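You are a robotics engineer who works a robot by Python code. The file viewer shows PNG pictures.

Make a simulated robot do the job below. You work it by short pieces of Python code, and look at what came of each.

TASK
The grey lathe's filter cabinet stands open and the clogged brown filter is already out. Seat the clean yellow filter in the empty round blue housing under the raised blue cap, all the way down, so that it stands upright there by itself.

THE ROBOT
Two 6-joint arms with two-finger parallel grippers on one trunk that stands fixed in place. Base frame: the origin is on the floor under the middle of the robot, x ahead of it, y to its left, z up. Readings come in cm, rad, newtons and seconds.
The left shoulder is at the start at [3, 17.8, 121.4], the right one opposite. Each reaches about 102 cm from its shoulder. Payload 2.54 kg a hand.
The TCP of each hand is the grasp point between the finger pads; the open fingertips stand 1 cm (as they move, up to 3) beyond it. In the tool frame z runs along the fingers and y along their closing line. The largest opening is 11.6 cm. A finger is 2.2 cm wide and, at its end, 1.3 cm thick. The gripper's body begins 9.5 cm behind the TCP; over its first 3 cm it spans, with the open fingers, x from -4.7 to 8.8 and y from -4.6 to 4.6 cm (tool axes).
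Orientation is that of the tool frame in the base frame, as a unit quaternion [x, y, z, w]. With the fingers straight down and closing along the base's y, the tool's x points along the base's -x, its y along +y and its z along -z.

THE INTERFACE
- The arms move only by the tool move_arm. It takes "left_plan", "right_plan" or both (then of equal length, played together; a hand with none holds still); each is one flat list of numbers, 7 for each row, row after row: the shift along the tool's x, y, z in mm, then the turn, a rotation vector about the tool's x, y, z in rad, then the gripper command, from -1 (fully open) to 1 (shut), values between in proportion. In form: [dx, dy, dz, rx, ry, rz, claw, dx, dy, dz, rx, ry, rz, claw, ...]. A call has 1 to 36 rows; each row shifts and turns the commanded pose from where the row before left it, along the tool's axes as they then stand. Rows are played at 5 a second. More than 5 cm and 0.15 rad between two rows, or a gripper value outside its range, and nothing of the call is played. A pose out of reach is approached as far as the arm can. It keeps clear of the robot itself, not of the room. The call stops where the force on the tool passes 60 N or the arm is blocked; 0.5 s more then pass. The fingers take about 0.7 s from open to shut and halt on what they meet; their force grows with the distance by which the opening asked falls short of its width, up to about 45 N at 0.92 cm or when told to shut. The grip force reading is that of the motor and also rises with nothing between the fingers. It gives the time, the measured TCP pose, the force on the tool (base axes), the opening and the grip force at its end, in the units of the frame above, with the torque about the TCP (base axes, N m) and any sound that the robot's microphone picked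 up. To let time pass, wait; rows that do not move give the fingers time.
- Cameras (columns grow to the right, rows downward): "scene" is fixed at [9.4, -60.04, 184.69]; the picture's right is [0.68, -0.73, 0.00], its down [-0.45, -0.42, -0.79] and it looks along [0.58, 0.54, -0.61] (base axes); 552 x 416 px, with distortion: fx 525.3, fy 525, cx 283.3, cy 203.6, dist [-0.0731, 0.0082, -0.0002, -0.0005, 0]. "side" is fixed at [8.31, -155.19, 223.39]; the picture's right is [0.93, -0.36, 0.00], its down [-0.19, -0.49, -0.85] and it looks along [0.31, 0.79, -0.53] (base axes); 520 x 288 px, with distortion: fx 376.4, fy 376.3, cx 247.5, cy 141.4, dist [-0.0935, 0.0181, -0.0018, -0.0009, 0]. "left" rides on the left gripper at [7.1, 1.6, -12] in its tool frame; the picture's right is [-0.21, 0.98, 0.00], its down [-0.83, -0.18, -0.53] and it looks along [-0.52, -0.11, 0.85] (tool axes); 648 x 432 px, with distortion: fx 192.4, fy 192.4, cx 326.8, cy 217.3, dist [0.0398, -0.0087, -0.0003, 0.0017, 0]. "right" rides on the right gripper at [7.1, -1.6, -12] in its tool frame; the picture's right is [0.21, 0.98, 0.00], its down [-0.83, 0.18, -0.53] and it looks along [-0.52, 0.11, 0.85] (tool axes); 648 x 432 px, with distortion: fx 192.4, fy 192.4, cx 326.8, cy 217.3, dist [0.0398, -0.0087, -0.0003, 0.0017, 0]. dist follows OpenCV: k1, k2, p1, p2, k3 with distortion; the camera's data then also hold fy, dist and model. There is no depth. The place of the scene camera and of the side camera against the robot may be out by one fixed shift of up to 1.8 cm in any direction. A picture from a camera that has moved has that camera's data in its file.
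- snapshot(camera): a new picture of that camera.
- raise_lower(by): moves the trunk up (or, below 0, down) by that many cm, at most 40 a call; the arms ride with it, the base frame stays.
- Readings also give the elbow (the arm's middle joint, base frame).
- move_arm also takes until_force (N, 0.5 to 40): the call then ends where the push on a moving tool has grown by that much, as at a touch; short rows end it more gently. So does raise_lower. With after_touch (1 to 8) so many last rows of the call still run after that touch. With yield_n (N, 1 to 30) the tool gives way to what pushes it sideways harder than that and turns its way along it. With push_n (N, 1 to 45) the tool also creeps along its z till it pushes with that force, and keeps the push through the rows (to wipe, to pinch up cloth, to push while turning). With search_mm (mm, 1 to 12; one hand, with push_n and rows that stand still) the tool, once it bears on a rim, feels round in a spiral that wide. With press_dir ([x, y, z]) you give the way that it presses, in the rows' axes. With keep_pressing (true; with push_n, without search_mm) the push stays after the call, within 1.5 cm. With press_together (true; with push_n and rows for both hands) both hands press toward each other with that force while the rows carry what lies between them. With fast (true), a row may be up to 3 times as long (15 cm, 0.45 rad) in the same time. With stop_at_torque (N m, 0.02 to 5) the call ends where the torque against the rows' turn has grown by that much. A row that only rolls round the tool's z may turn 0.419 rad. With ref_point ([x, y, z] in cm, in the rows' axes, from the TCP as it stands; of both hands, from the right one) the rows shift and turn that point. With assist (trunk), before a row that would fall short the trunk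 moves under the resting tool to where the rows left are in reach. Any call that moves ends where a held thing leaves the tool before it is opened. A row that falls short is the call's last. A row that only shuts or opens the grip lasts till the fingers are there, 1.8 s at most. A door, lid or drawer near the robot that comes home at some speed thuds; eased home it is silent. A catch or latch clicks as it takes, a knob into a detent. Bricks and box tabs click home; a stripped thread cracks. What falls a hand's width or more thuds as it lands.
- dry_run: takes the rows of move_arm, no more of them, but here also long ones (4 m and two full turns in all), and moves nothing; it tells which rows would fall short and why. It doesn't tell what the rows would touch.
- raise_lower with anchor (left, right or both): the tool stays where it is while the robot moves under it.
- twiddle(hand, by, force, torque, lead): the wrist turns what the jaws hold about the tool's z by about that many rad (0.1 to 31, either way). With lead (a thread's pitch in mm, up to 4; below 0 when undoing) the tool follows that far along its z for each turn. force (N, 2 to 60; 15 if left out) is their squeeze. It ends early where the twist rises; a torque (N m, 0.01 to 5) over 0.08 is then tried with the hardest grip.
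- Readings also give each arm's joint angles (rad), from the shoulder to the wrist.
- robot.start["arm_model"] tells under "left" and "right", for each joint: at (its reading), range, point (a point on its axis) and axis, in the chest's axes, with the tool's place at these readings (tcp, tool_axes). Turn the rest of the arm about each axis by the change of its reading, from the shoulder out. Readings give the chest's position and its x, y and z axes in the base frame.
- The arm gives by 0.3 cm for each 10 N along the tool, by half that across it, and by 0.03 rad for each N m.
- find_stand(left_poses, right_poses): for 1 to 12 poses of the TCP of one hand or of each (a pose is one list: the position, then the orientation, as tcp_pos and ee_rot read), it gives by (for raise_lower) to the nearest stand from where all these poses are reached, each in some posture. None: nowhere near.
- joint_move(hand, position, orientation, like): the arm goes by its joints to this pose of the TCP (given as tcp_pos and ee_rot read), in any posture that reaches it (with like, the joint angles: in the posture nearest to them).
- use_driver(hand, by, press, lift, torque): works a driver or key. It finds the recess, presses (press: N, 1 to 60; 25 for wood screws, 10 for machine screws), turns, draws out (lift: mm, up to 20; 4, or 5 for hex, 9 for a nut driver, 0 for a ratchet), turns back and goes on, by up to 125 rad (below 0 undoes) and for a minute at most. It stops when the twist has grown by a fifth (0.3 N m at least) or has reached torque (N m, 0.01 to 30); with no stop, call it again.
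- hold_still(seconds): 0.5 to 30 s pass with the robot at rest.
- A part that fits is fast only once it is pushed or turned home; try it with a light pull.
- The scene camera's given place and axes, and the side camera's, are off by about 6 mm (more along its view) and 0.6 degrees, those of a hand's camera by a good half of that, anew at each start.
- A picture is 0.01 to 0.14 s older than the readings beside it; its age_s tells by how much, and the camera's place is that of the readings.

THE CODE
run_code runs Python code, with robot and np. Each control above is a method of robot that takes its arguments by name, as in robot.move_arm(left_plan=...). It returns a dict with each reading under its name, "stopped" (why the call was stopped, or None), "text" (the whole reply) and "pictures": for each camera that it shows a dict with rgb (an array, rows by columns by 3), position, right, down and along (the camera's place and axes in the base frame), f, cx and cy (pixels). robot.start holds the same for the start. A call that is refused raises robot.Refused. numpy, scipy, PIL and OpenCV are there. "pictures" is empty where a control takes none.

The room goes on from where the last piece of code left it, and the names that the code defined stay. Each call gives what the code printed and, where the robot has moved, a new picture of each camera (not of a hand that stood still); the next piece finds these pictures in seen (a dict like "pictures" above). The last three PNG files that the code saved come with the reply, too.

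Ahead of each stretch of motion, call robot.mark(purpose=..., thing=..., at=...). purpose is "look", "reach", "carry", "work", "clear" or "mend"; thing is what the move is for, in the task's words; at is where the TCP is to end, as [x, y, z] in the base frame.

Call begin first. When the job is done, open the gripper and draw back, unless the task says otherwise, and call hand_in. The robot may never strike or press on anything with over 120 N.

Request:
begin()

```text
The code runs in /workdir/runs/start0.
time_s: 0.0
left_tcp_pos: [47.51, 19.6, 118.48]
left_ee_rot: [-0.001, 1.0, 0.0, -0.001]
left_ft_force: [-0.3, -0.5, 0.4]
left_moment: [-0.01, 0.02, -0.02]
left_width: 11.56
left_grasp_force: 0.0
left_joint angles: [0.04, 0.126, 0.0, 1.988, 0.0, 1.569, -0.04]
left_elbow: [7.39, 18.02, 156.36]
right_tcp_pos: [42.4, -17.84, 122.32]
right_ee_rot: [0.001, 1.0, 0.0, -0.002]
right_ft_force: [-0.6, 0.3, 0.3]
right_moment: [-0.02, 0.02, -0.02]
right_width: 11.58
right_grasp_force: 0.0
right_joint angles: [-0.002, -0.059, 0.0, 1.869, 0.0, 1.569, 0.002]
right_elbow: [0.71, -18.19, 156.92]
trunk travel left (down, up): [-26.2, 27.8]
chest position: [0.29, 0.04, 121.24]
chest axes: [[1.0, 0.0, -0.0021], [0.0, 1.0, -0.0001], [0.0021, 0.0001, 1.0]]
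at 0 s; pictures: scene, right, left, side
```

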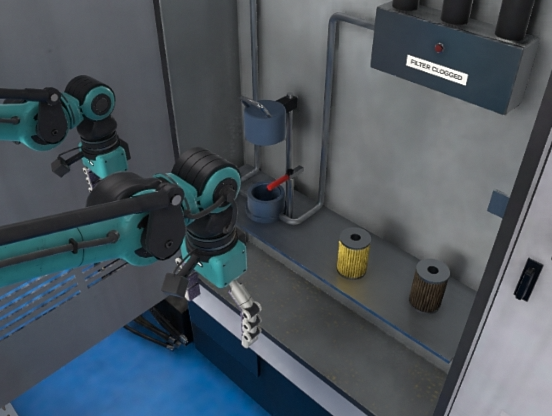

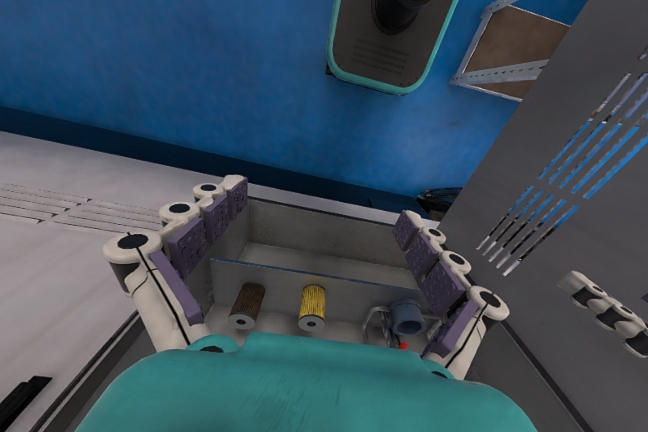

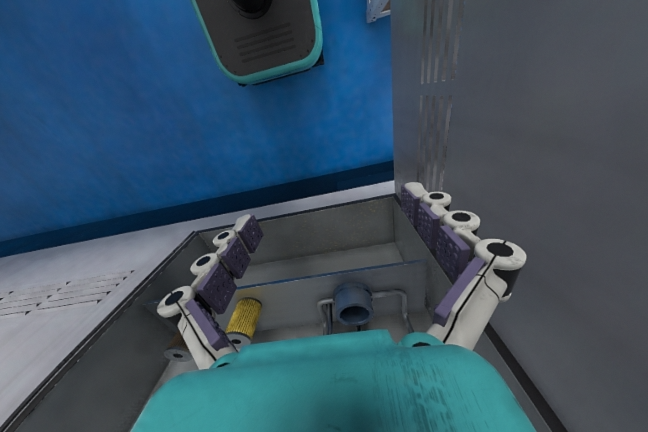

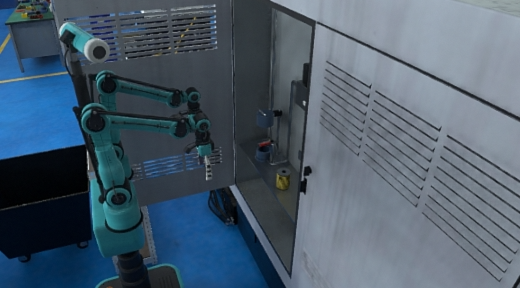

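```python
from PIL import Image
import cv2
P=robot.start['pictures']
print(robot.start.keys())
for k,v in P.items():
    print(k,{a:b for a,b in v.items() if a!='rgb'})
def crop(p,box,s,name):
    im=Image.fromarray(p['rgb']).crop(box)
    im=im.resize((im.width*s,im.height*s),Image.BICUBIC); im.save(name)
crop(P['scene'],(220,70,400,300),5,'a.png')
crop(P['right'],(280,260,460,370),6,'b.png')
crop(P['left'],(210,260,430,370),5,'c.png')
print(robot.start['arm_model'])
```

```text
dict_keys(['stopped', 'text', 'time_s', 'left_tcp_pos', 'left_ee_rot', 'left_ft_force', 'left_moment', 'left_width', 'left_grasp_force', 'left_joint angles', 'left_elbow', 'right_tcp_pos', 'right_ee_rot', 'right_ft_force', 'right_moment', 'right_width', 'right_grasp_force', 'right_joint angles', 'right_elbow', 'trunk travel left (down, up)', 'chest position', 'chest axes', 'pictures', 'arm_model'])
scene {'position': array([  9.4 , -60.04, 184.69]), 'right': array([ 0.6804, -0.7329,  0.    ]), 'down': array([-0.4493, -0.4171, -0.79  ]), 'along': array([ 0.579 ,  0.5375, -0.6131]), 'f': 525.3, 'cx': 283.3, 'cy': 203.6, 'fy': 525.0, 'dist': array([-0.0731,  0.0082, -0.0002, -0.0005,  0.    ]), 'model': 'radial', 'age_s': 0.075}
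right {'position': array([ 35.15, -19.34, 134.44]), 'right': array([-2.161e-01,  9.764e-01,  9.000e-04]), 'down': array([0.8263, 0.1823, 0.5329]), 'along': array([ 0.5202,  0.1159, -0.8462]), 'f': 192.4, 'cx': 326.8, 'cy': 217.3, 'fy': 192.4, 'dist': array([ 0.0398, -0.0087, -0.0003,  0.0017,  0.    ]), 'model': 'radial', 'age_s': 0.024}
left {'position': array([ 40.39,  21.18, 130.55]), 'right': array([ 0.2143,  0.9768, -0.0015]), 'down': array([ 0.8256, -0.1804,  0.5345]), 'along': array([ 0.5219, -0.1158, -0.8451]), 'f': 192.4, 'cx': 326.8, 'cy': 217.3, 'fy': 192.4, 'dist': array([ 0.0398, -0.0087, -0.0003,  0.0017,  0.    ]), 'model': 'radial', 'age_s': 0.051}
side {'position': array([   8.31, -155.19,  223.39]), 'right': array([ 0.9327, -0.3605,  0.    ]), 'down': array([-0.1896, -0.4904, -0.8506]), 'along': array([ 0.3067,  0.7934, -0.5258]), 'f': 376.4, 'cx': 247.5, 'cy': 141.4, 'fy': 376.3, 'dist': array([-0.0935,  0.0181, -0.0018, -0.0009,  0.    ]), 'model': 'radial', 'age_s': 0.081}
{'left': {'at': [0.03979, 0.12636, 0.0, 1.9881, 0.0, 1.56957, -0.03979], 'range': [[-2.25147, 2.25147], [-0.90757, 1.46608], [0.0, 0.0], [0.48869, 2.9147], [-2.86234, 2.86234], [-2.00713, 2.00713], [-3.00197, 3.00197]], 'point': [[2.78, 17.81, -16.24], [2.74, 17.81, 0.14], [4.06, 17.86, 10.66], [7.12, 17.98, 35.23], [36.96, 19.17, 22.06], [46.96, 19.56, 22.08], [46.98, 19.56, 15.58]], 'axis': [[-0.0021, -0.0001, 1.0], [0.0, 0.0, 0.0], [0.0, 0.0, 0.0], [0.0, 0.0, 0.0], [-0.9992, -0.0397, -0.0021], [-0.0397, 0.9992, 0.0], [-0.0033, -0.0001, 1.0]], 'slides': [False, False, False, False, False, False, False], 'tcp': [47.04, 19.57, -2.42], 'tool_axes': [[-1.0, 0.0, -0.0033], [0.0, 1.0, 0.0001], [0.0033, 0.0001, -1.0]]}, 'right': {'at': [-0.00105, -0.05969, 0.0, 1.8696, 0.0, 1.56957, 0.00122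], 'range': [[-2.25147, 2.25147], [-0.90757, 1.46608], [0.0, 0.0], [0.48869, 2.9147], [-2.86234, 2.86234], [-2.00713, 2.00713], [-3.00197, 3.00197]], 'point': [[2.78, -17.82, -16.24], [2.74, -17.82, 0.14], [2.09, -17.82, 10.72], [0.56, -17.82, 35.43], [31.78, -17.79, 25.88], [41.78, -17.78, 25.91], [41.8, -17.78, 19.41]], 'axis': [[0.0021, 0.0001, -1.0], [0.0, 0.0, 0.0], [0.0, 0.0, 0.0], [0.0, 0.0, 0.0], [1.0, 0.0011, 0.0021], [-0.0011, 1.0, 0.0], [0.0033, 0.0, -1.0]], 'slides': [False, False, False, False, False, False, False], 'tcp': [41.86, -17.78, 1.41], 'tool_axes': [[-1.0, 0.0, -0.0033], [0.0, 1.0, 0.0], [0.0033, 0.0, -1.0]]}}
at 0 s; pictures: a.png, b.png, c.png
```

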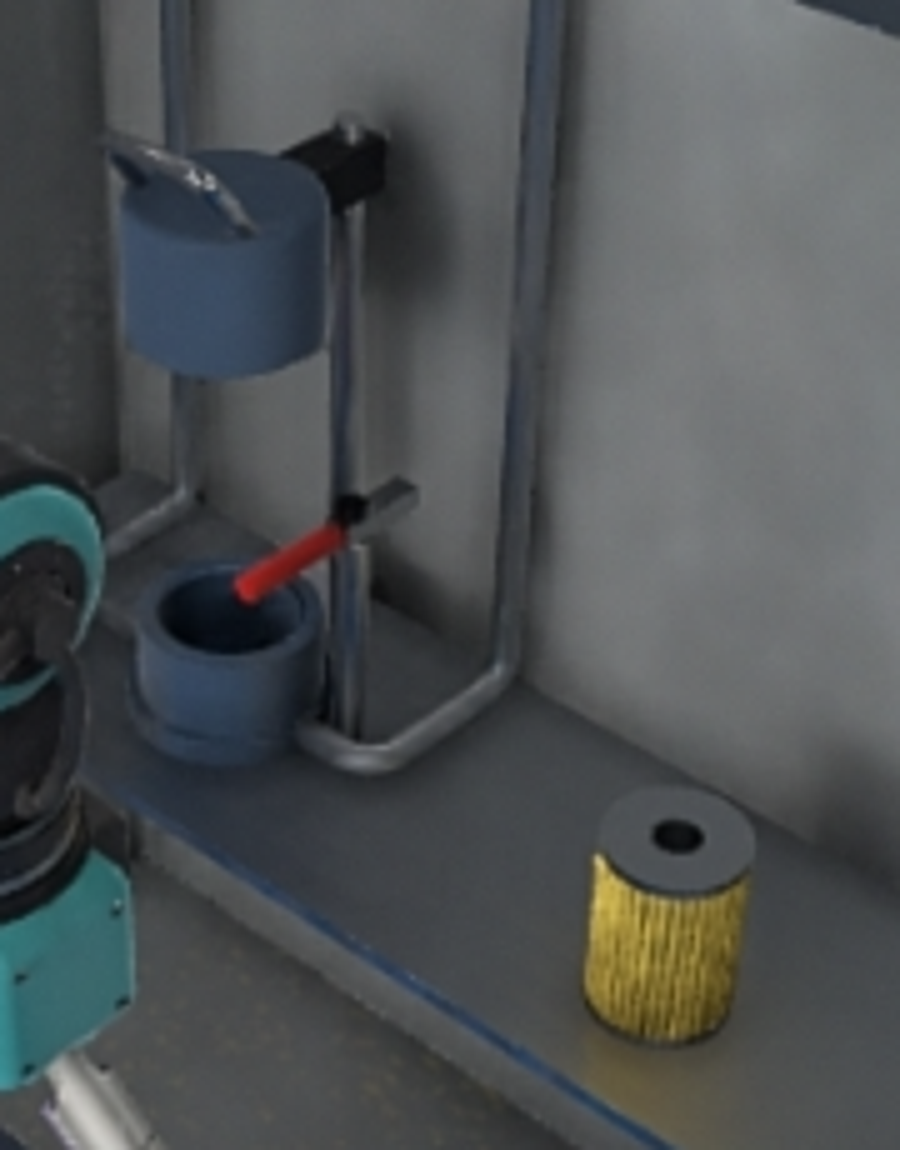

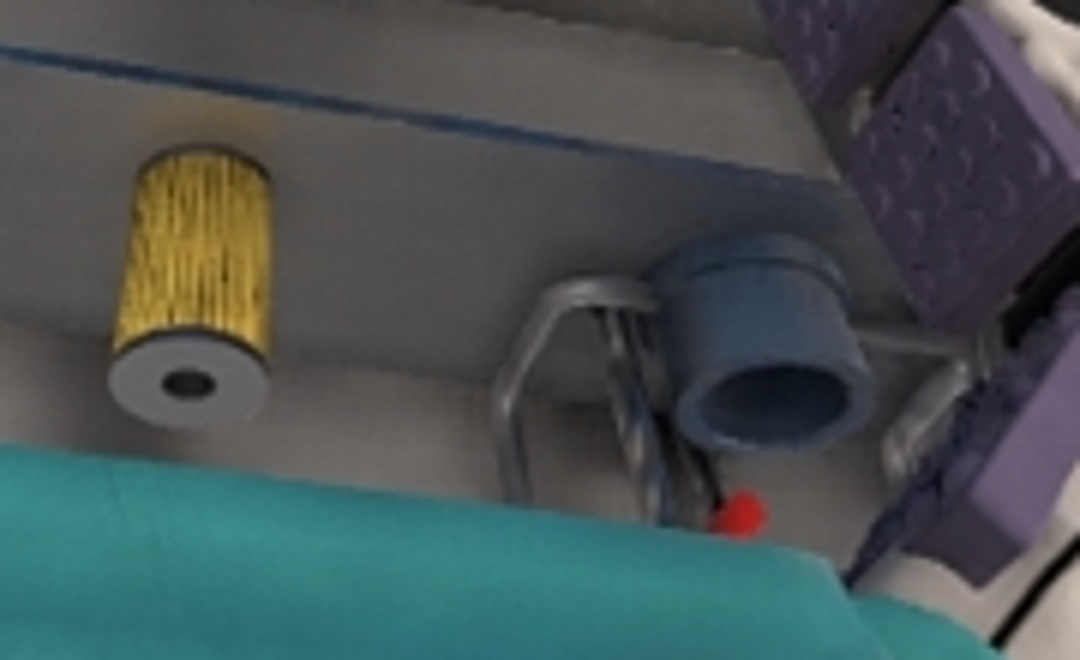

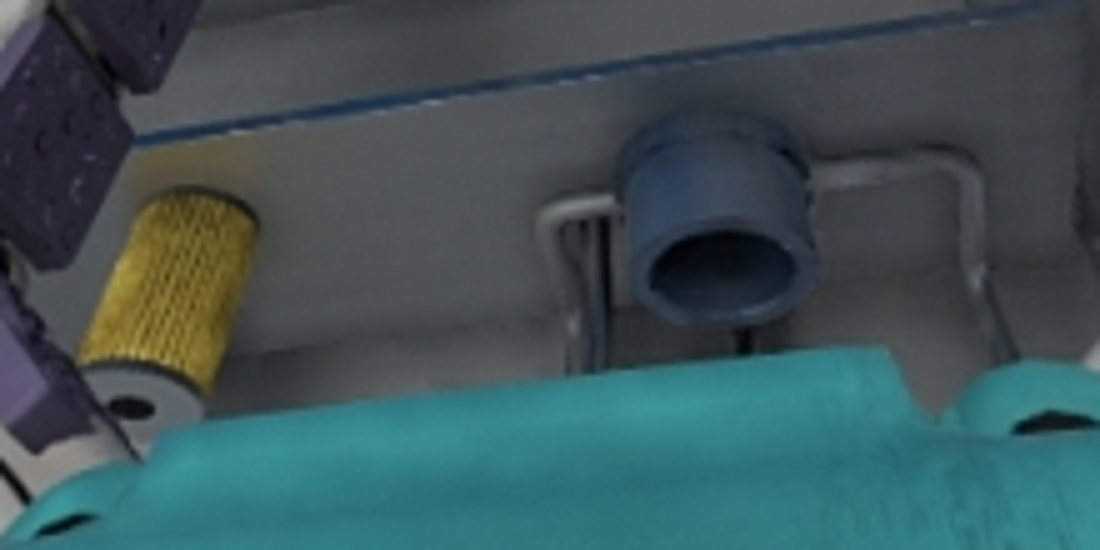

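```python
def ray(p,u,v):
    K=np.array([[p['f'],0,p['cx']],[0,p.get('fy',p['f']),p['cy']],[0,0,1.]])
    x,y=cv2.undistortPointsIter(np.array([[[u,v]]],float),K,np.array(p['dist'],float),None,None,(3,100,1e-9))[0,0]
    d=x*np.array(p['right'])+y*np.array(p['down'])+np.array(p['along'])
    return np.array(p['position'],float),d/np.linalg.norm(d)
def proj(p,X):
    X=np.atleast_2d(X)-np.array(p['position'])
    z=X@p['along']; x=X@p['right']/z; y=X@p['down']/z
    k1,k2,p1,p2,k3=p['dist']; r2=x*x+y*y; g=1+k1*r2+k2*r2**2+k3*r2**3
    xd=x*g+2*p1*x*y+p2*(r2+2*x*x); yd=y*g+p1*(r2+2*y*y)+2*p2*x*y
    return np.c_[p['f']*xd+p['cx'],p.get('fy',p['f'])*yd+p['cy']]
def tri(*rs):
    A=np.zeros((3,3));b=np.zeros(3)
    for o,d in rs:
        M=np.eye(3)-np.outer(d,d);A+=M;b+=M@o
    X=np.linalg.solve(A,b)
    return X.round(2),[round(float(np.linalg.norm(np.cross(X-o,d))),2) for o,d in rs]
def onz(r,z):
    o,d=r; return o+d*(z-o[2])/d[2]
def onx(r,x):
    o,d=r; return o+d*(x-o[0])/d[0]
S=lambda u,v:ray(P['scene'],220+(u+.5)/5-.5,70+(v+.5)/5-.5)
R=lambda u,v:ray(P['right'],280+(u+.5)/6-.5,260+(v+.5)/6-.5)
L=lambda u,v:ray(P['left'],210+(u+.5)/5-.5,260+(v+.5)/5-.5)
print('ftop',tri(S(678,836),R(188,382),L(131,407)),tri(R(188,382),L(131,407)))
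print('htop',tri(S(229,612),R(772,401),L(724,271)),tri(R(772,401),L(724,271)))
print('red tip',tri(S(245,589),R(745,512)))
crop(P['side'],(225,80,325,210),8,'a.png')
crop(P['scene'],(0,0,552,416),2,'b.png')
crop(P['side'],(0,0,520,288),2,'c.png')
```

```text
ftop (array([ 85.65, -11.89, 106.15]), [0.43, 0.57, 0.2]) (array([ 86.55, -12.32, 105.63]), [0.09, 0.09])
htop (array([ 87.31,  17.9 , 102.44]), [0.75, 0.73, 0.14]) (array([ 88.34,  17.84, 101.66]), [0.01, 0.01])
red tip (array([ 80.58,  10.08, 111.42]), [0.69, 0.69])
at 0 s; pictures: a.png, b.png, c.png
```

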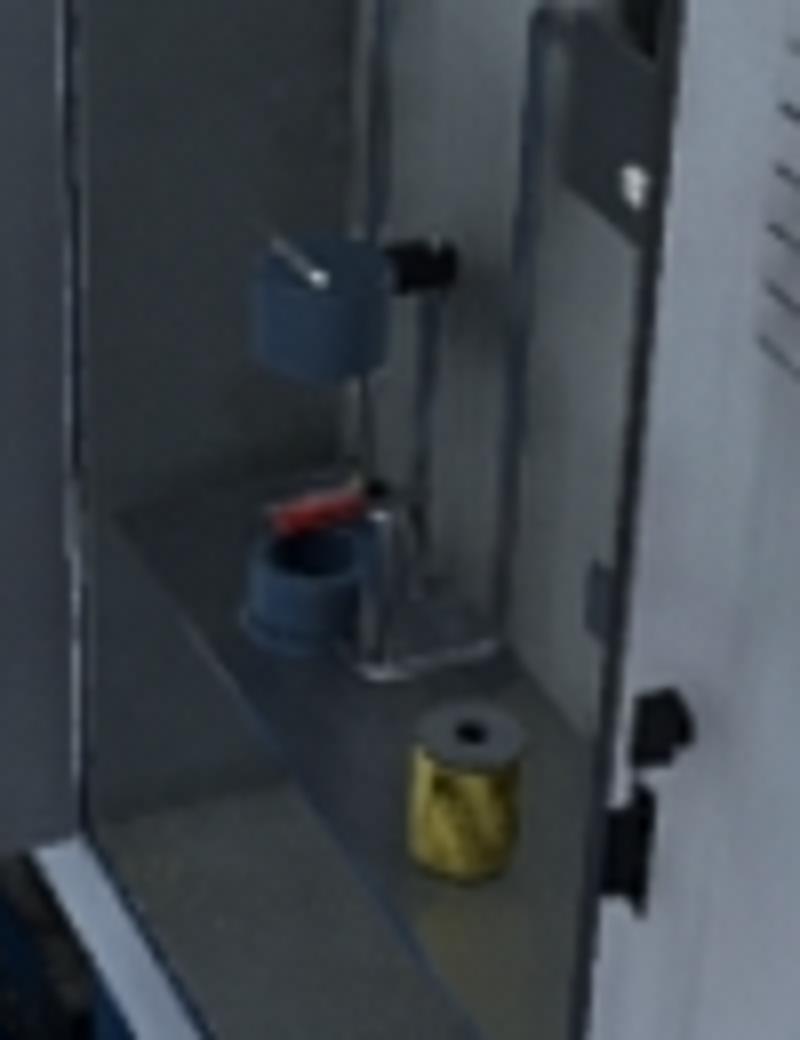

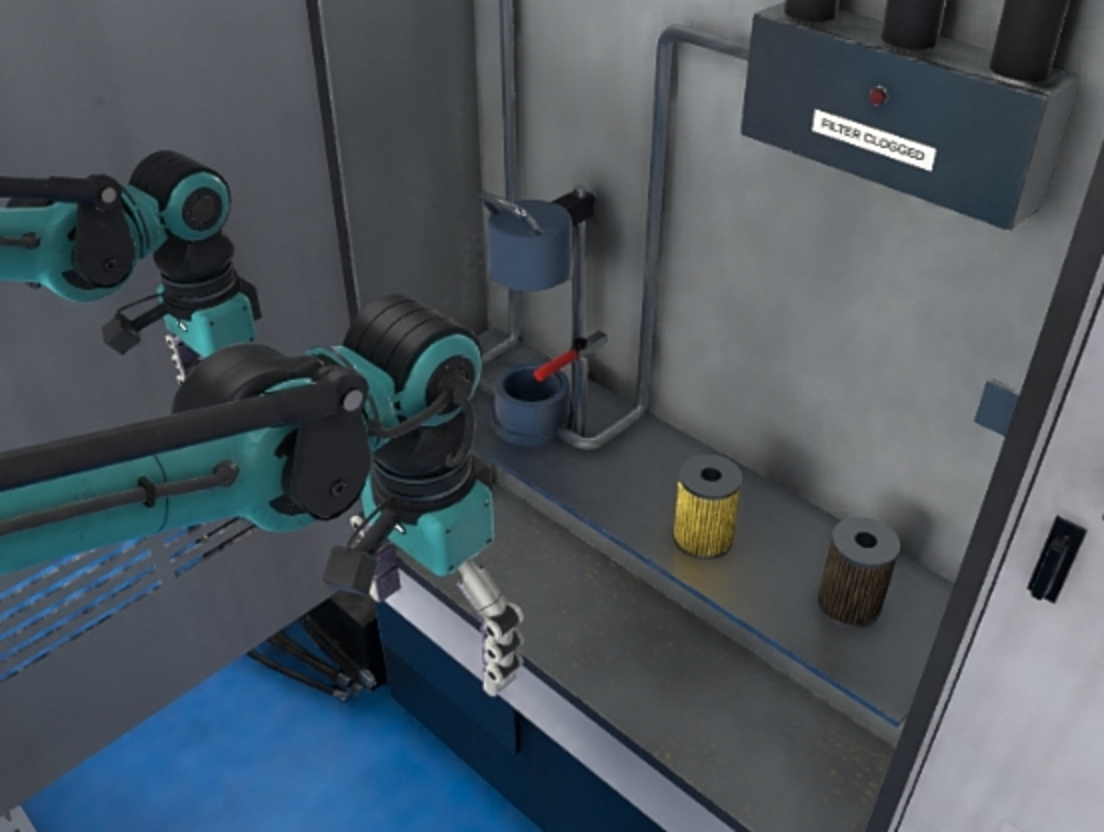

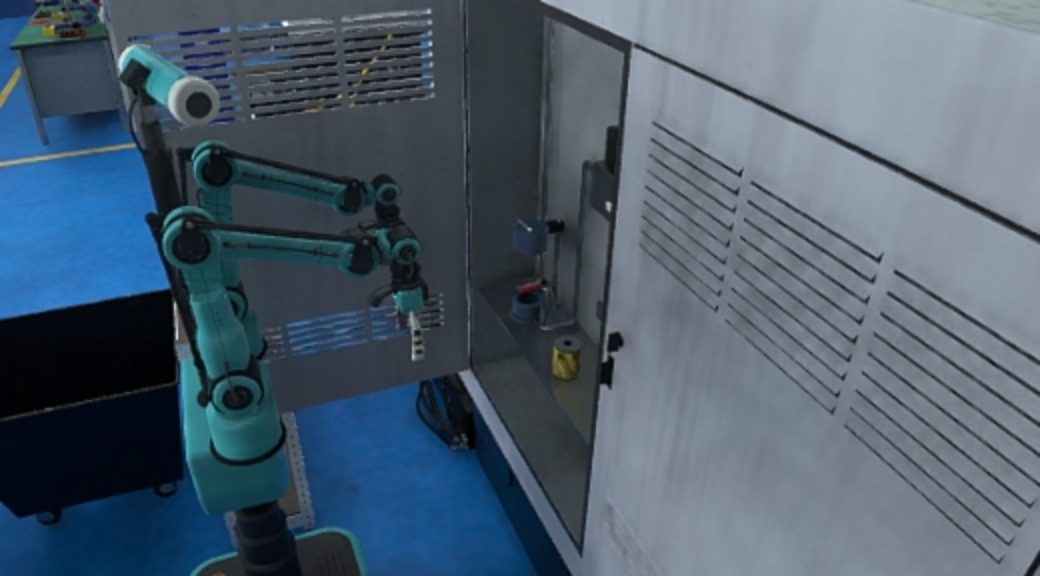

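```python
D=lambda u,v:ray(P['side'],225+(u+.5)/8-.5,80+(v+.5)/8-.5)
S2=lambda u,v:ray(P['scene'],(u+.5)/2-.5,(v+.5)/2-.5)
D2=lambda u,v:ray(P['side'],(u+.5)/2-.5,(v+.5)/2-.5)
print('ftop',tri(S(678,836),R(188,382),L(131,407),D(470,733)))
print('htop',tri(S(229,612),R(772,401),L(724,271),D(308,553)))
print('red tip',tri(S(245,589),R(745,512),D(278,520)))
print('pivot',tri(S(350,508),D(376,490)))
print('rod top',tri(S(349,122),D(436,243)))
def circ(c,r,z,n=90):
    a=np.linspace(0,2*np.pi,n); return np.c_[c[0]+r*np.cos(a),c[1]+r*np.sin(a),np.full(n,z)]
def overlay(p,box,s,curves,name):
    im=Image.fromarray(p['rgb']).crop(box)
    im=np.array(im.resize((im.width*s,im.height*s),Image.BICUBIC))
    im=(255*(im/255.)**0.7).astype(np.uint8)
    for c in curves:
        q=proj(p,c); q=(q-np.array(box[:2])+.5)*s-.5
        for a in q:
            if np.all(np.abs(a)<5000): cv2.circle(im,(int(round(a[0])),int(round(a[1]))),1,(0,255,0),-1)
    Image.fromarray(im).save(name)
for n,r,z in [('f l',R(108,378),105.7),('f r',R(270,388),105.7),('h l',R(678,405),101.7),('h r',R(868,398),101.7),('hi l',R(698,405),101.7),('hi r',R(850,398),101.7),('hl',L(632,275),101.7),('hr',L(816,266),101.7),('hil',L(650,275),101.7),('hir',L(798,268),101.7)]:
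    print(n,onz(r,z).round(2))
print('fbot', onx(R(205,144),86.5-3.7),onx(L(205,184),86.5-3.5))
F=(86.5,-12.3);H=(88.3,17.85)
cur=[circ(F,3.7,105.7),circ(F,3.7,95),circ(H,4,101.7),circ(H,5,101.7),circ(H,5.3,95),circ(H,5.3,119),circ(H,5.3,126)]
overlay(P['scene'],(220,70,400,300),5,cur,'a.png')
overlay(P['right'],(280,260,460,370),6,cur,'b.png')
overlay(P['left'],(210,260,430,370),5,cur,'c.png')
```

```text
ftop (array([ 84.89, -11.93, 106.21]), [0.56, 0.64, 0.71, 1.2])
htop (array([ 86.03,  17.41, 102.77]), [0.99, 0.98, 0.62, 1.5])
red tip (array([ 79.08,   8.89, 111.98]), [1.18, 0.39, 0.93])
pivot (array([ 87.22,  10.18, 112.01]), [1.03, 1.03])
rod top (array([ 93.74,  16.07, 127.95]), [1.24, 1.24])
f l [ 86.68 -15.87 105.7 ]
f r [ 85.93  -8.71 105.7 ]
h l [ 89.76  13.37 101.7 ]
h r [ 86.87  22.28 101.7 ]
hi l [ 89.52  14.35 101.7 ]
hi r [ 87.09  21.42 101.7 ]
hl [ 87.65  13.17 101.7 ]
hr [ 88.76  22.47 101.7 ]
hil [ 87.84  14.07 101.7 ]
hir [ 88.75  21.56 101.7 ]
fbot [ 82.8        -12.80107351  95.80843703] [ 83.         -10.35452644  96.02783293]
at 0 s; pictures: a.png, b.png, c.png
```

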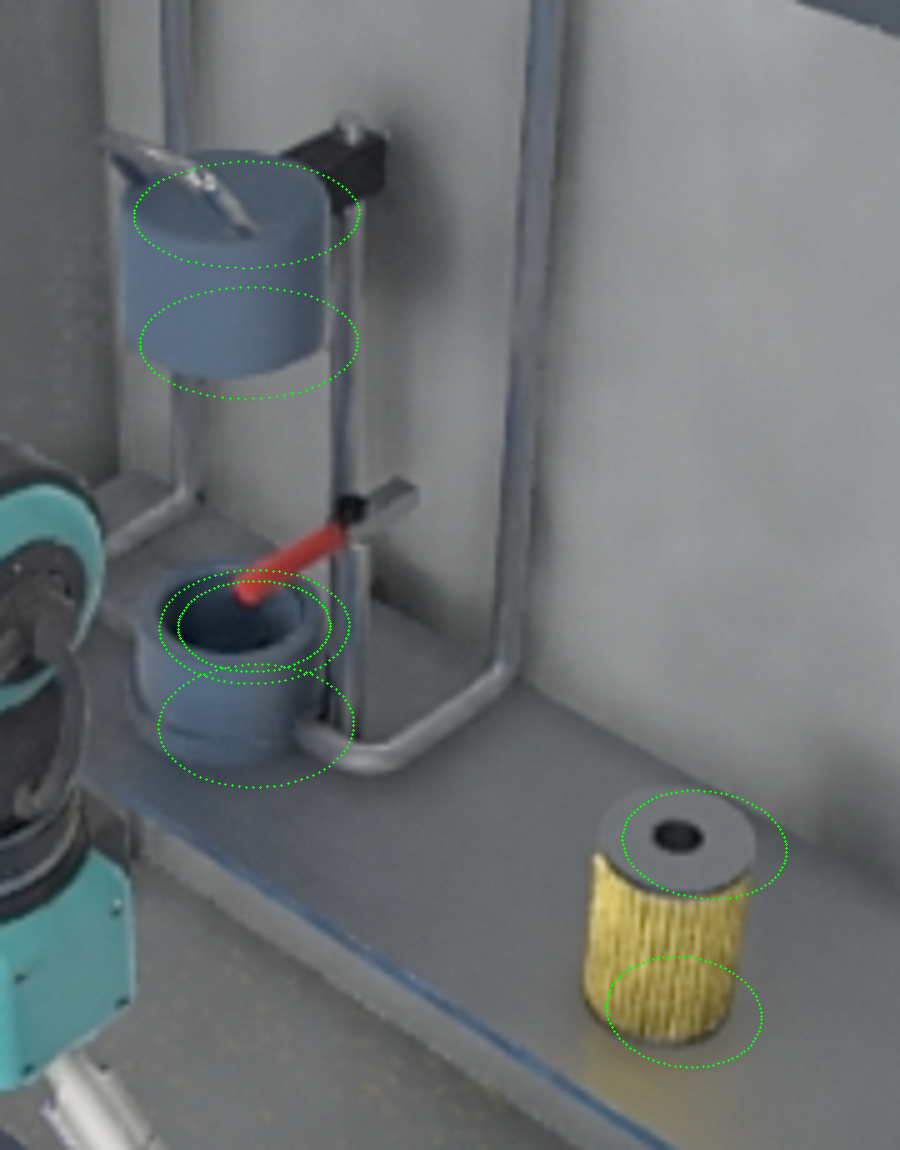

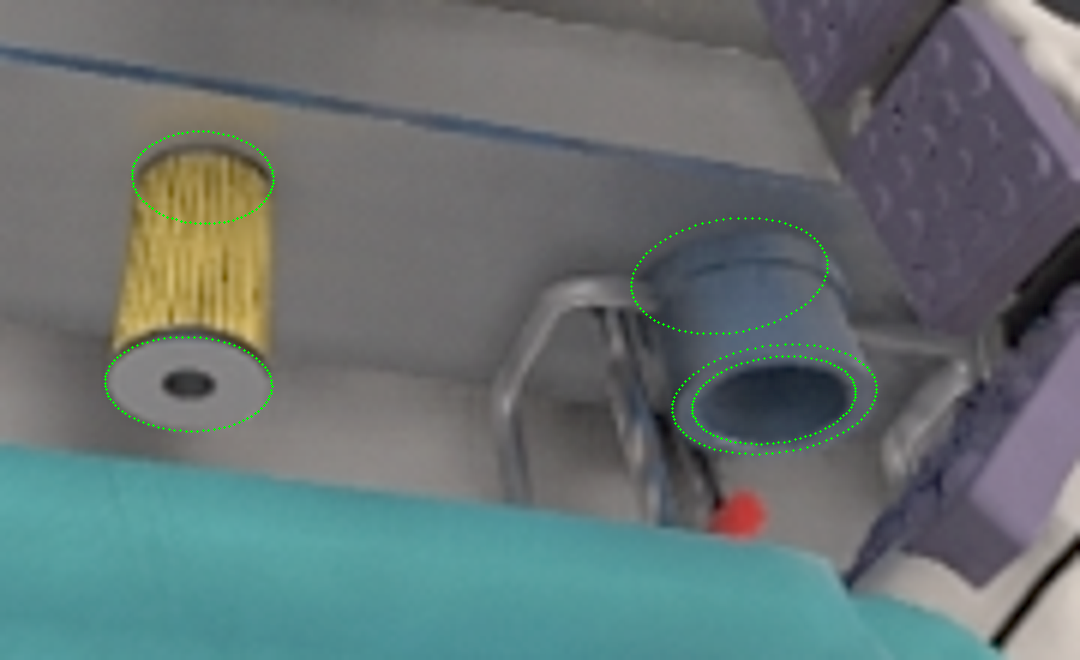

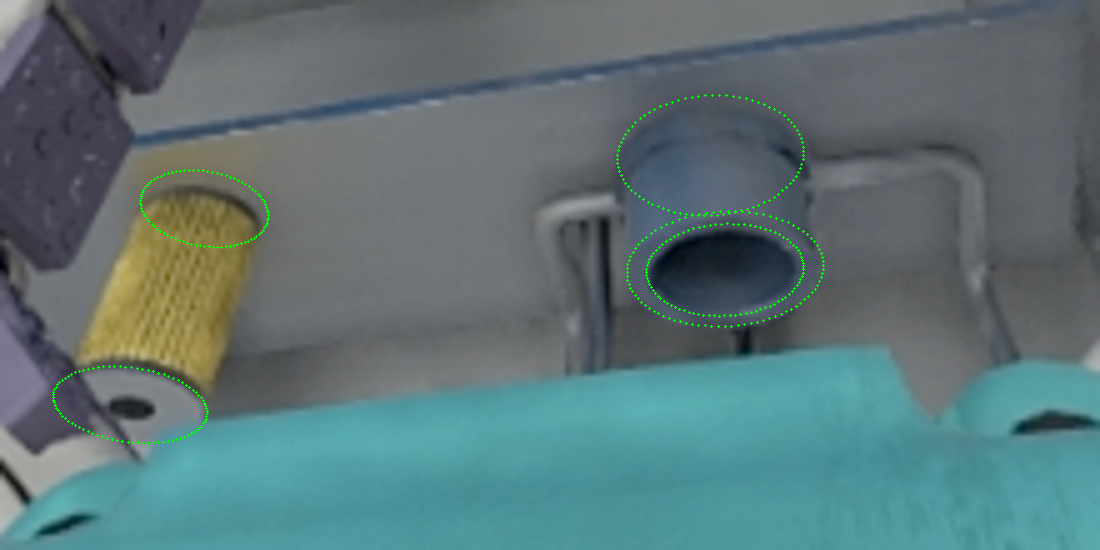

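```python
from scipy.spatial.transform import Rotation as Rot, Slerp
print('shelf edge',onz(R(0,50),95.8),onz(R(600,148),95.8),onz(L(140,138),95.8),onz(L(1050,5),95.8))
print('back',onz(R(300,365),95.8),onz(L(1060,262),95.8),onz(L(300,347),95.8))
print('lip L corner',tri(ray(P['left'],395,194),D2(470,372)))
print('lip R corner',tri(ray(P['left'],195,232),D2(582,553)))
print('box corners',onx(S2(742,133),90),onx(S2(1010,228),90))
def Rtool(yaw,pitch):
    y,p=np.radians([yaw,pitch])
    z=np.array([np.cos(p)*np.cos(y),np.cos(p)*np.sin(y),-np.sin(p)]); yy=np.array([-np.sin(y),np.cos(y),0]); x=np.cross(yy,z)
    return Rot.from_matrix(np.c_[x,yy,z])
def rows_from(p0,R0,poses,claw):
    out=[];p=np.array(p0,float);Rr=R0
    for i,(q,Rq) in enumerate(poses):
        c=claw[i] if np.ndim(claw) else claw
        out+=list(Rr.inv().apply(np.array(q)-p)*10)+list((Rr.inv()*Rq).as_rotvec())+[c]
        p=np.array(q,float);Rr=Rq
    return [float(a) for a in out]
def show(r):
    print(r['text'])
st=robot.start
p0=np.array(st['left_tcp_pos']);R0=Rot.from_quat(st['left_ee_rot'])
Rg=Rtool(-20,20);G=np.array([86.5,-12.3,103.7])
pre=G-10*Rg.apply([0,0,1])
Rh=Rtool(-6,20)
poses=[(pre,Rg),(G,Rg),(G+[0,0,3],Rg),((73,0,110),Rtool(-14,20)),((73,18,111),Rh),((88.3,17.85,111),Rh),((88.3,17.85,104),Rh)]
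print(pre)
r=robot.dry_run(left_plan=rows_from(p0,R0,poses,-1));print(r)
print(robot.find_stand(left_poses=[list(map(float,p))+list(map(float,q.as_quat())) for p,q in poses]))
```

```text
shelf edge [ 78.32021915 -23.45148873  95.8       ] [78.73739348  6.59064729 95.8       ] [ 78.76726189 -12.34599001  95.8       ] [79.0014053  35.96384468 95.8       ]
back [100.68723438  -3.8309998   95.8       ] [101.0183679   37.09268272  95.8       ] [100.52722442 -11.49475277  95.8       ]
lip L corner (array([75.79, 39.54, 61.57]), [2.08, 2.08])
lip R corner (array([ 76.05, -44.82,  63.  ]), [1.11, 1.11])
box corners [ 90.          -7.94768995 144.46865093] [ 90.         -34.88395605 144.26145898]
[ 77.66977778  -9.08606195 107.12020143]
{'stopped': None, 'text': 'every row is in reach', 'every row is in reach': '', 'pictures': {}}
{'stopped': None, 'text': 'by: 0.0', 'by': 0.0, 'pictures': {}}
at 0 s; pictures: scene, side
```

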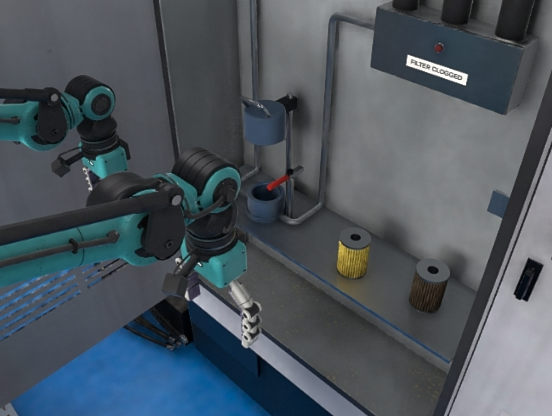

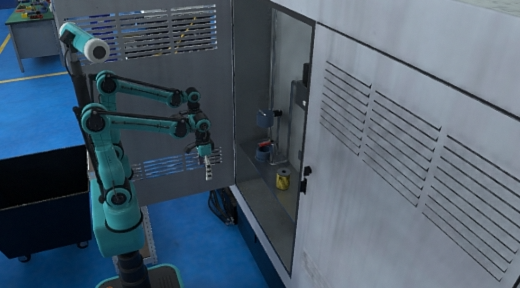

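```python
from scipy.interpolate import CubicSpline, PchipInterpolator
cmd={'p':p0.copy(),'R':R0}
def ease(n):
    t=np.arange(1,n+1)/n; return t*t*(3-2*t)
def play(poses,claw,**kw):
    r=robot.move_arm(left_plan=rows_from(cmd['p'],cmd['R'],poses,claw),**kw)
    cmd['p']=np.array(poses[-1][0],float);cmd['R']=poses[-1][1]
    print(r['text']);return r
def line(p,Rq,n):
    sl=Slerp([0,1],Rot.concatenate([cmd['R'],Rq]))
    return [(cmd['p']+(np.array(p)-cmd['p'])*s,sl(s)) for s in ease(n)]
pre=G-11*Rg.apply([0,0,1])
robot.mark(purpose='reach',thing='clean yellow filter',at=[float(a) for a in G])
r1=play(line(pre,Rg,15),-1)
print(pre,Rg.as_quat(),r1['pictures'].keys())
```

```text
time_s: 4.4
left_tcp_pos: [76.73, -8.72, 107.64]
left_ee_rot: [0.142, 0.807, -0.101, 0.565]
left_ft_force: [0.1, 0.1, -0.1]
left_moment: [-0.01, 0.03, 0.03]
left_width: 11.56
left_grasp_force: 0.1
left_joint angles: [-0.346, 0.887, 0.0, 2.571, 0.01, 0.347, -0.01]
left_elbow: [28.96, 8.68, 143.77]
right_tcp_pos: [42.44, -17.93, 122.34]
right_ee_rot: [0.001, 1.0, 0.0, -0.002]
right_ft_force: [-0.5, 0.0, 0.2]
right_moment: [-0.03, -0.01, 0.04]
right_width: 11.58
right_grasp_force: 0.1
right_joint angles: [-0.002, -0.061, 0.0, 1.869, 0.0, 1.571, 0.002]
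right_elbow: [0.83, -17.92, 156.69]
left joints allow a turn about the tool's z of: [2.967, -2.967]
trunk travel left (down, up): [-26.2, 27.8]
chest position: [0.32, -0.14, 121.26]
chest axes: [[1.0, 0.0, -0.0028], [0.0, 1.0, 0.0006], [0.0028, -0.0006, 1.0]]
[ 76.78675556  -8.76466815 107.46222158] [ 0.14224426  0.80670728 -0.0996005   0.56486252] dict_keys([])
at 4 s; pictures: scene, left, side
```

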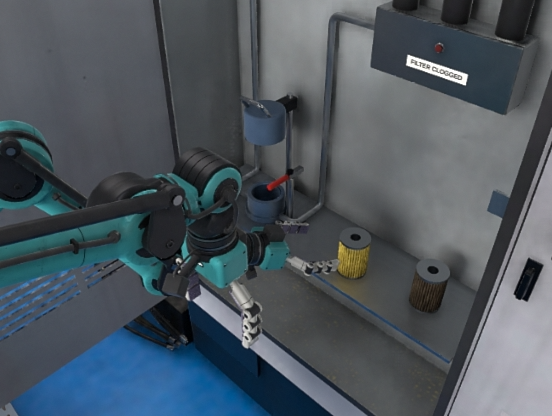

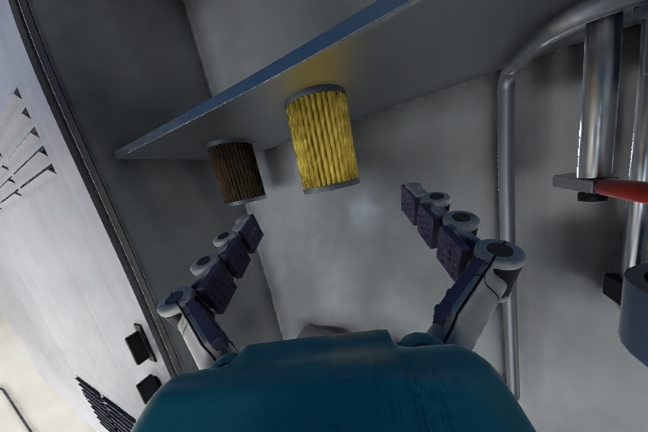

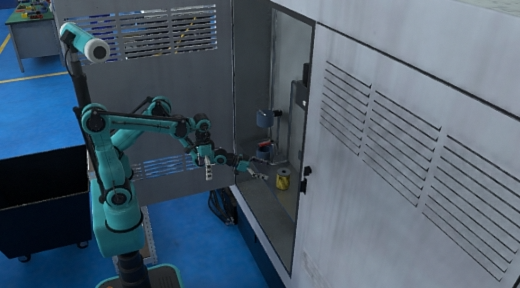

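```python
L1=seen['left'];print({a:b for a,b in L1.items() if a!='rgb'})
R1=robot.snapshot(camera='right')['pictures']['right']
cur=[circ(F,3.55,105.7),circ(F,3.55,95.8)]
overlay(L1,(250,70,400,210),7,cur,'a.png')
overlay(R1,(230,220,500,380),4,cur,'b.png')
overlay(L1,(480,0,648,400),3,[circ(H,4.9,119),circ(H,4.9,126)],'c.png')
```

```text
{'position': array([ 64.21,  -2.67, 104.98]), 'right': array([0.402 , 0.8933, 0.2011]), 'down': array([-0.2677, -0.0954,  0.9588]), 'along': array([ 0.8756, -0.4393,  0.2008]), 'f': 192.4, 'cx': 326.8, 'cy': 217.3, 'fy': 192.4, 'dist': array([ 0.0398, -0.0087, -0.0003,  0.0017,  0.    ]), 'model': 'radial', 'age_s': 0.05}
at 4 s; pictures: a.png, b.png, c.png
```

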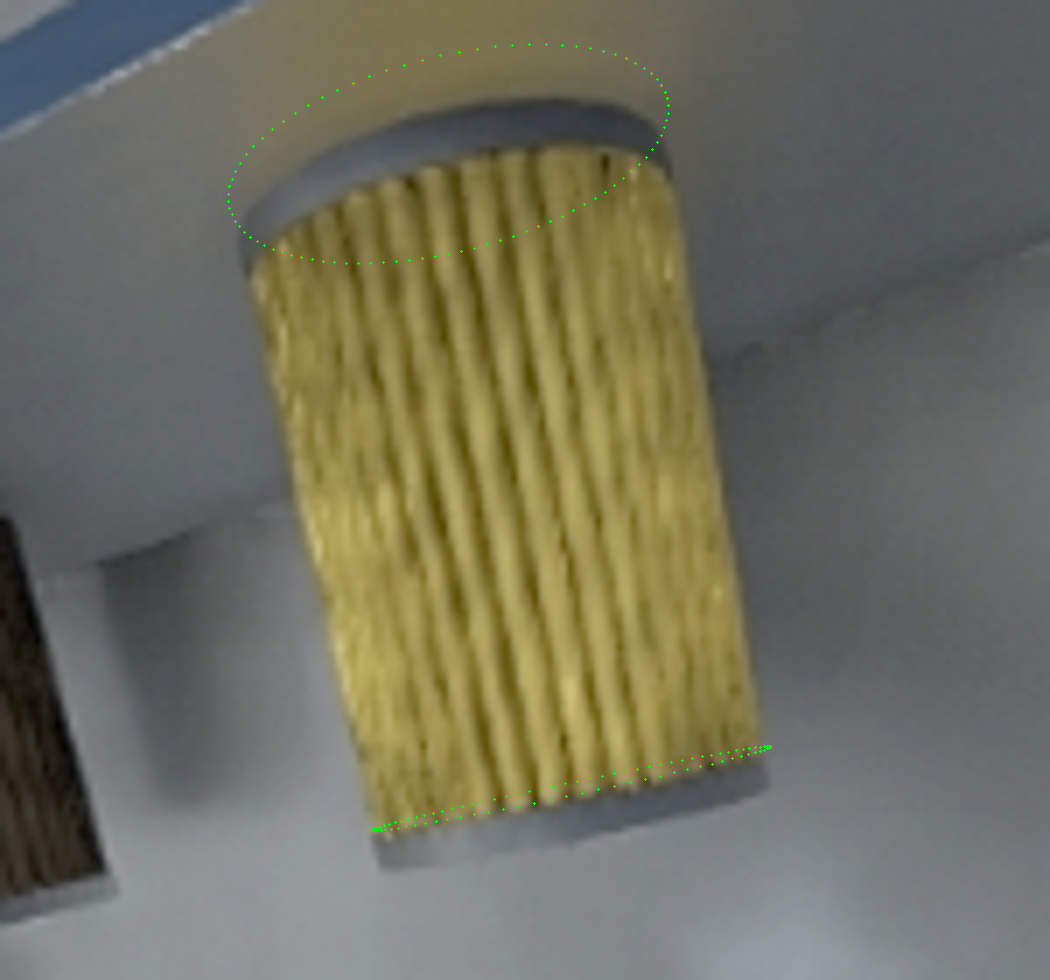

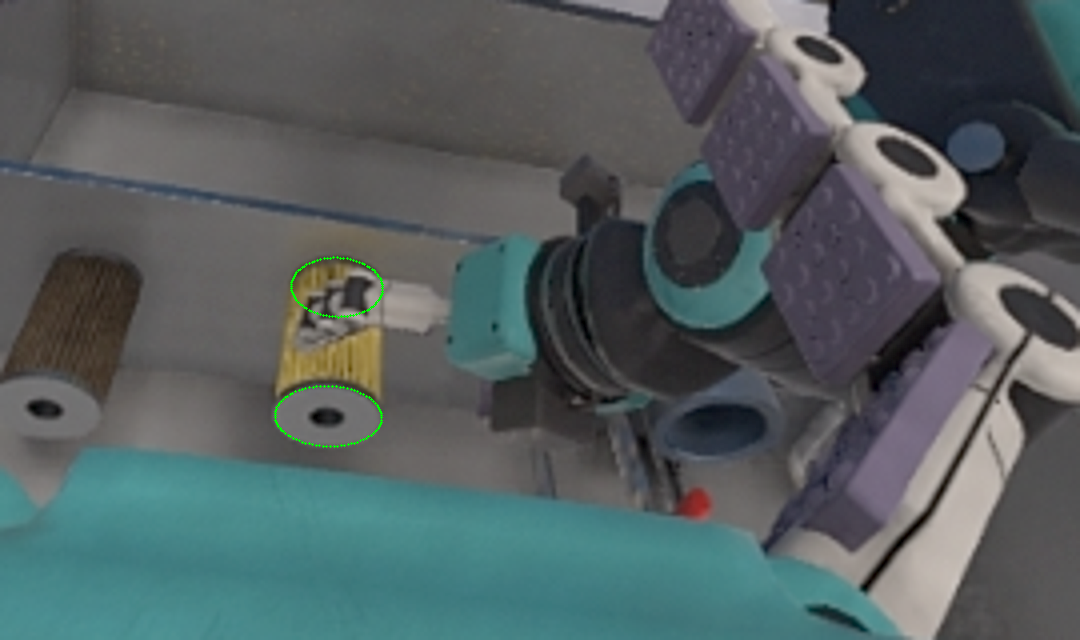

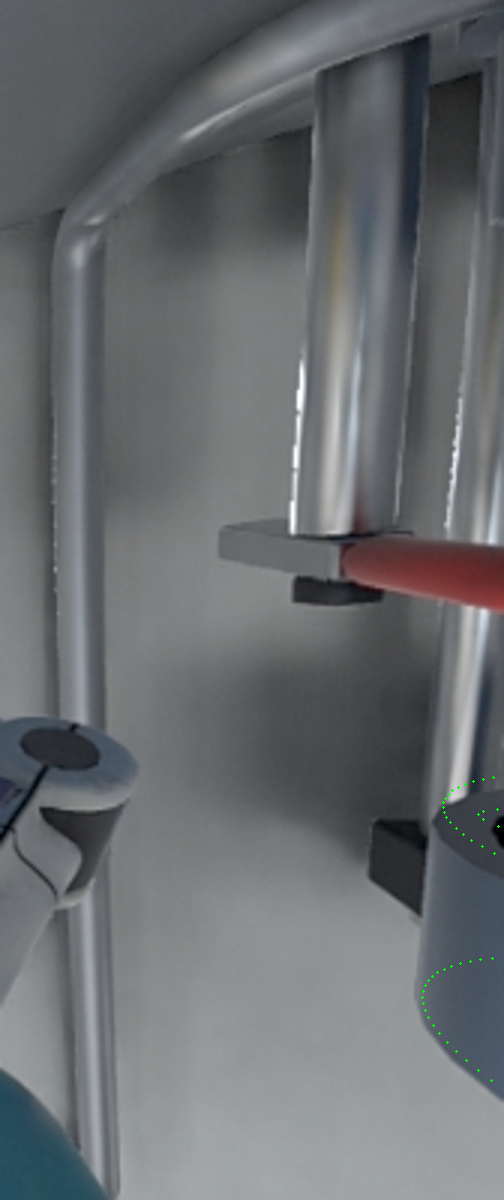

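```python
from scipy.optimize import least_squares
def px(box,s,pts): return (np.array(pts,float)+.5)/s-.5+np.array(box)
def adj(p,e):
    M=np.c_[p['right'],p['down'],p['along']]
    M2=M@Rot.from_rotvec(e[3:]).as_matrix()
    q=dict(p);q['position']=p['position']+M@e[:3];q['right'],q['down'],q['along']=M2.T
    return q
def cdist(p,c,r,z,pts):
    q=proj(p,circ(c,r,z,361));a=q[:-1];d=q[1:]-a;out=[]
    for t in pts:
        s=np.clip(((t-a)*d).sum(1)/(d*d).sum(1),0,1);e=t-(a+d*s[:,None]);n=np.linalg.norm(e,axis=1);i=n.argmin()
        out.append(n[i]*np.sign(d[i,0]*e[i,1]-d[i,1]*e[i,0]))
    return np.array(out)
def sdist(p,c,r,pts):
    out=[]
    for t in pts:
        o,d=ray(p,*t);h=d[:2]/np.linalg.norm(d[:2]);w=np.array(c)-o[:2]
        out.append((abs(h[0]*w[1]-h[1]*w[0])-r)/np.linalg.norm(w)*p['f'])
    return np.array(out)
fb=px((250,70),7,[(270,190),(330,150),(400,122),(470,105),(540,98),(600,103),(645,120)])
ft=px((250,70),7,[(400,870),(560,846),(650,825),(740,800)])
fs=px((250,70),7,[(243,260),(378,850),(672,160),(768,775)])
def resF(x):
    c=x[:2];r,zb,zt=x[2:5];eL=x[5:11];eR=x[11:17];eS=x[17:23];h=x[23:26]
    l1=adj(L1,eL);l0=adj(P['left'],eL);r0=adj(P['right'],eR);s0=adj(P['scene'],eS)
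    o=[cdist(l1,c,r,zb,fb),cdist(l1,c,r,zt,ft),sdist(l1,c,r,fs)]
    T=[*c,zt]
    o+=[(proj(l0,[T,h])-px((210,260),5,[(131,407),(724,271)])).ravel(),(proj(r0,[T,h])-px((280,260),6,[(188,382),(772,401)])).ravel(),(proj(s0,[T,h])-px((220,70),5,[(678,836),(229,612)])).ravel()]
    o+=[cdist(r0,c,r,zb,px((280,260),6,[(205,144)])),cdist(r0,c,r,zt,px((280,260),6,[(108,378),(270,388)])),cdist(s0,c,r,zt,px((220,70),5,[(598,836),(756,840)])),cdist(s0,c,r,zb,px((220,70),5,[(665,1045)]))]
    o=[np.concatenate(o)/0.4]
    sh=np.array([.25]*3+[.0045]*3)
    o+=[eL/sh,eR/sh,eS/np.array([1.1]*3+[.008]*3)]
    return np.concatenate(o)
x0=np.r_[86.5,-12.3,3.5,96.5,106.4,np.zeros(18),88.3,17.85,102]
sol=least_squares(resF,x0,diff_step=None);xF=sol.x
print(xF.round(3),sol.cost,np.sqrt(np.diag(np.linalg.inv(sol.jac.T@sol.jac))).round(2))
```

```text
[ 8.59520e+01 -1.22540e+01  3.47700e+00  9.63240e+01  1.06209e+02
 -1.56000e-01 -1.08000e-01 -3.60000e-01 -2.00000e-03 -1.00000e-03
  1.00000e-03  2.10000e-02  9.90000e-02 -9.20000e-02 -2.00000e-03
  0.00000e+00 -2.00000e-03  4.82000e-01 -2.04000e-01  1.04500e+00
 -5.00000e-03  4.00000e-03 -5.00000e-03  8.79090e+01  1.77080e+01
  1.02133e+02] 6.1596328463291545 [0.23 0.22 0.04 0.22 0.19 0.21 0.19 0.15 0.   0.   0.   0.21 0.21 0.23
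 0.   0.   0.   0.7  0.7  0.76 0.01 0.01 0.01 0.34 0.28 0.3 ]
at 4 s; pictures: none, as the robot has not moved
```

```python
cw=lambda w:1-2*w/11.6
cmd['p']=np.array(r1['left_tcp_pos'])
G=np.array([85.95,-12.25,104.45])
robot.mark(purpose='reach',thing='clean yellow filter',at=[float(a) for a in G])
ps=line(G,Rg,7)+[(G,Rg)]*2
r2=play(ps,[-1,-1,-1,-1,cw(11),cw(10.2),cw(9.4),cw(6.3),cw(6.3)])
```

```text
time_s: 7.1
left_tcp_pos: [85.94, -12.49, 104.64]
left_ee_rot: [0.141, 0.807, -0.101, 0.564]
left_ft_force: [-0.4, -0.4, 0.5]
left_mean force: [-0.05, 0.12, 0.44]
left_moment: [-0.01, -0.01, 0.02]
left_width: 6.73
left_grasp_force: 16.0
left_joint angles: [-0.349, 1.129, 0.0, 2.363, 0.007, 0.346, -0.003]
left_elbow: [32.96, 6.99, 136.69]
right_tcp_pos: [42.44, -17.95, 122.33]
right_ee_rot: [0.001, 1.0, 0.0, -0.002]
right_ft_force: [-0.3, -0.8, -0.1]
right_mean force: [0.23, 0.05, 0.06]
right_moment: [0.04, 0.02, -0.03]
right_width: 11.58
right_grasp_force: 0.0
right_joint angles: [-0.002, -0.063, 0.0, 1.868, 0.0, 1.569, 0.002]
right_elbow: [0.83, -17.92, 156.69]
left joints allow a turn about the tool's z of: [2.967, -2.967]
trunk travel left (down, up): [-26.2, 27.8]
chest position: [0.36, -0.15, 121.26]
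chest axes: [[1.0, 0.0, -0.003], [0.0, 1.0, 0.0008], [0.003, -0.0008, 1.0]]
at 7 s; pictures: scene, left, side
```

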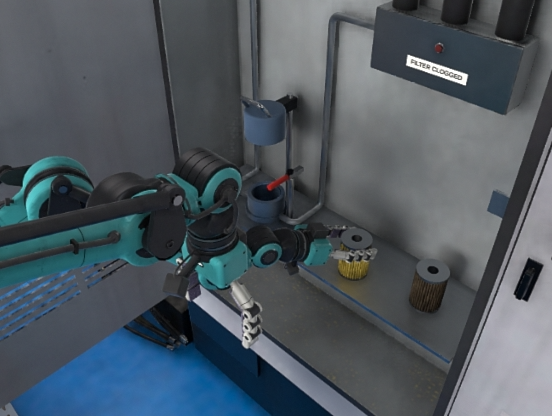

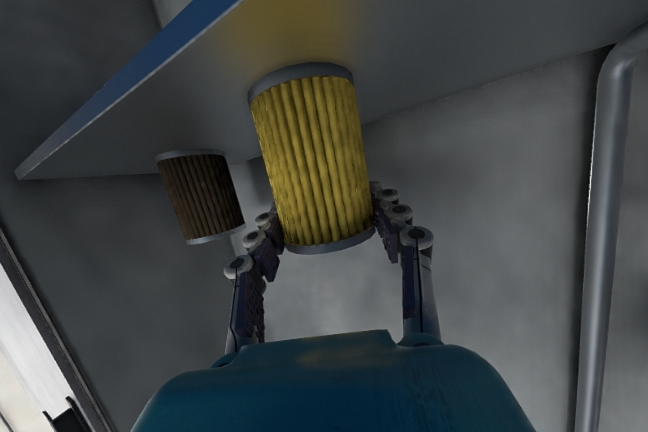

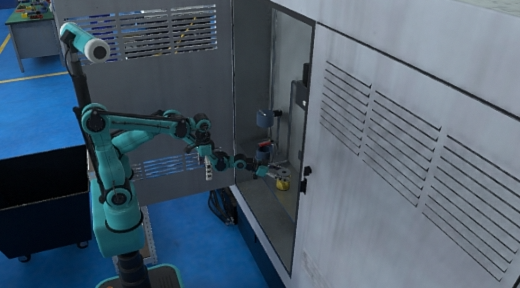

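```python
L2=seen['left'];S_2=seen['scene']
eL=xF[5:11];eR=xF[11:17];eS=xF[17:23]
cur=[circ(xF[:2],xF[2],xF[3]),circ(xF[:2],xF[2],xF[4])]
overlay(adj(L2,eL),(210,40,450,290),4,cur,'a.png')
R2=robot.snapshot(camera='right')['pictures']['right']
overlay(adj(R2,eR),(270,260,400,350),8,cur,'b.png')
overlay(adj(S_2,eS),(290,200,400,300),8,cur,'c.png')
s0=adj(P['scene'],eS);r0=adj(P['right'],eR);l1=adj(L1,eL)
print('lever tip',tri(ray(s0,*px((220,70),5,[(245,589)])[0]),ray(r0,*px((280,260),6,[(745,512)])[0])))
print('pivot top',tri(ray(s0,*px((220,70),5,[(350,505)])[0]),ray(l1,*px((480,0),3,[(338,598)])[0])))
print('red base',tri(ray(s0,*px((220,70),5,[(334,537)])[0]),ray(l1,*px((480,0),3,[(368,560)])[0])))
print('cap bottom',onx(ray(l1,*px((480,0),3,[(434,820)])[0]),87.9+3.3))
```

```text
lever tip (array([ 81.45,  10.13, 110.91]), [0.05, 0.05])
pivot top (array([ 89.31,  10.62, 111.57]), [0.03, 0.03])
red base (array([ 88.15,  10.55, 110.28]), [0.07, 0.07])
cap bottom [ 91.2         13.96247783 119.77070529]
at 7 s; pictures: a.png, b.png, c.png
```

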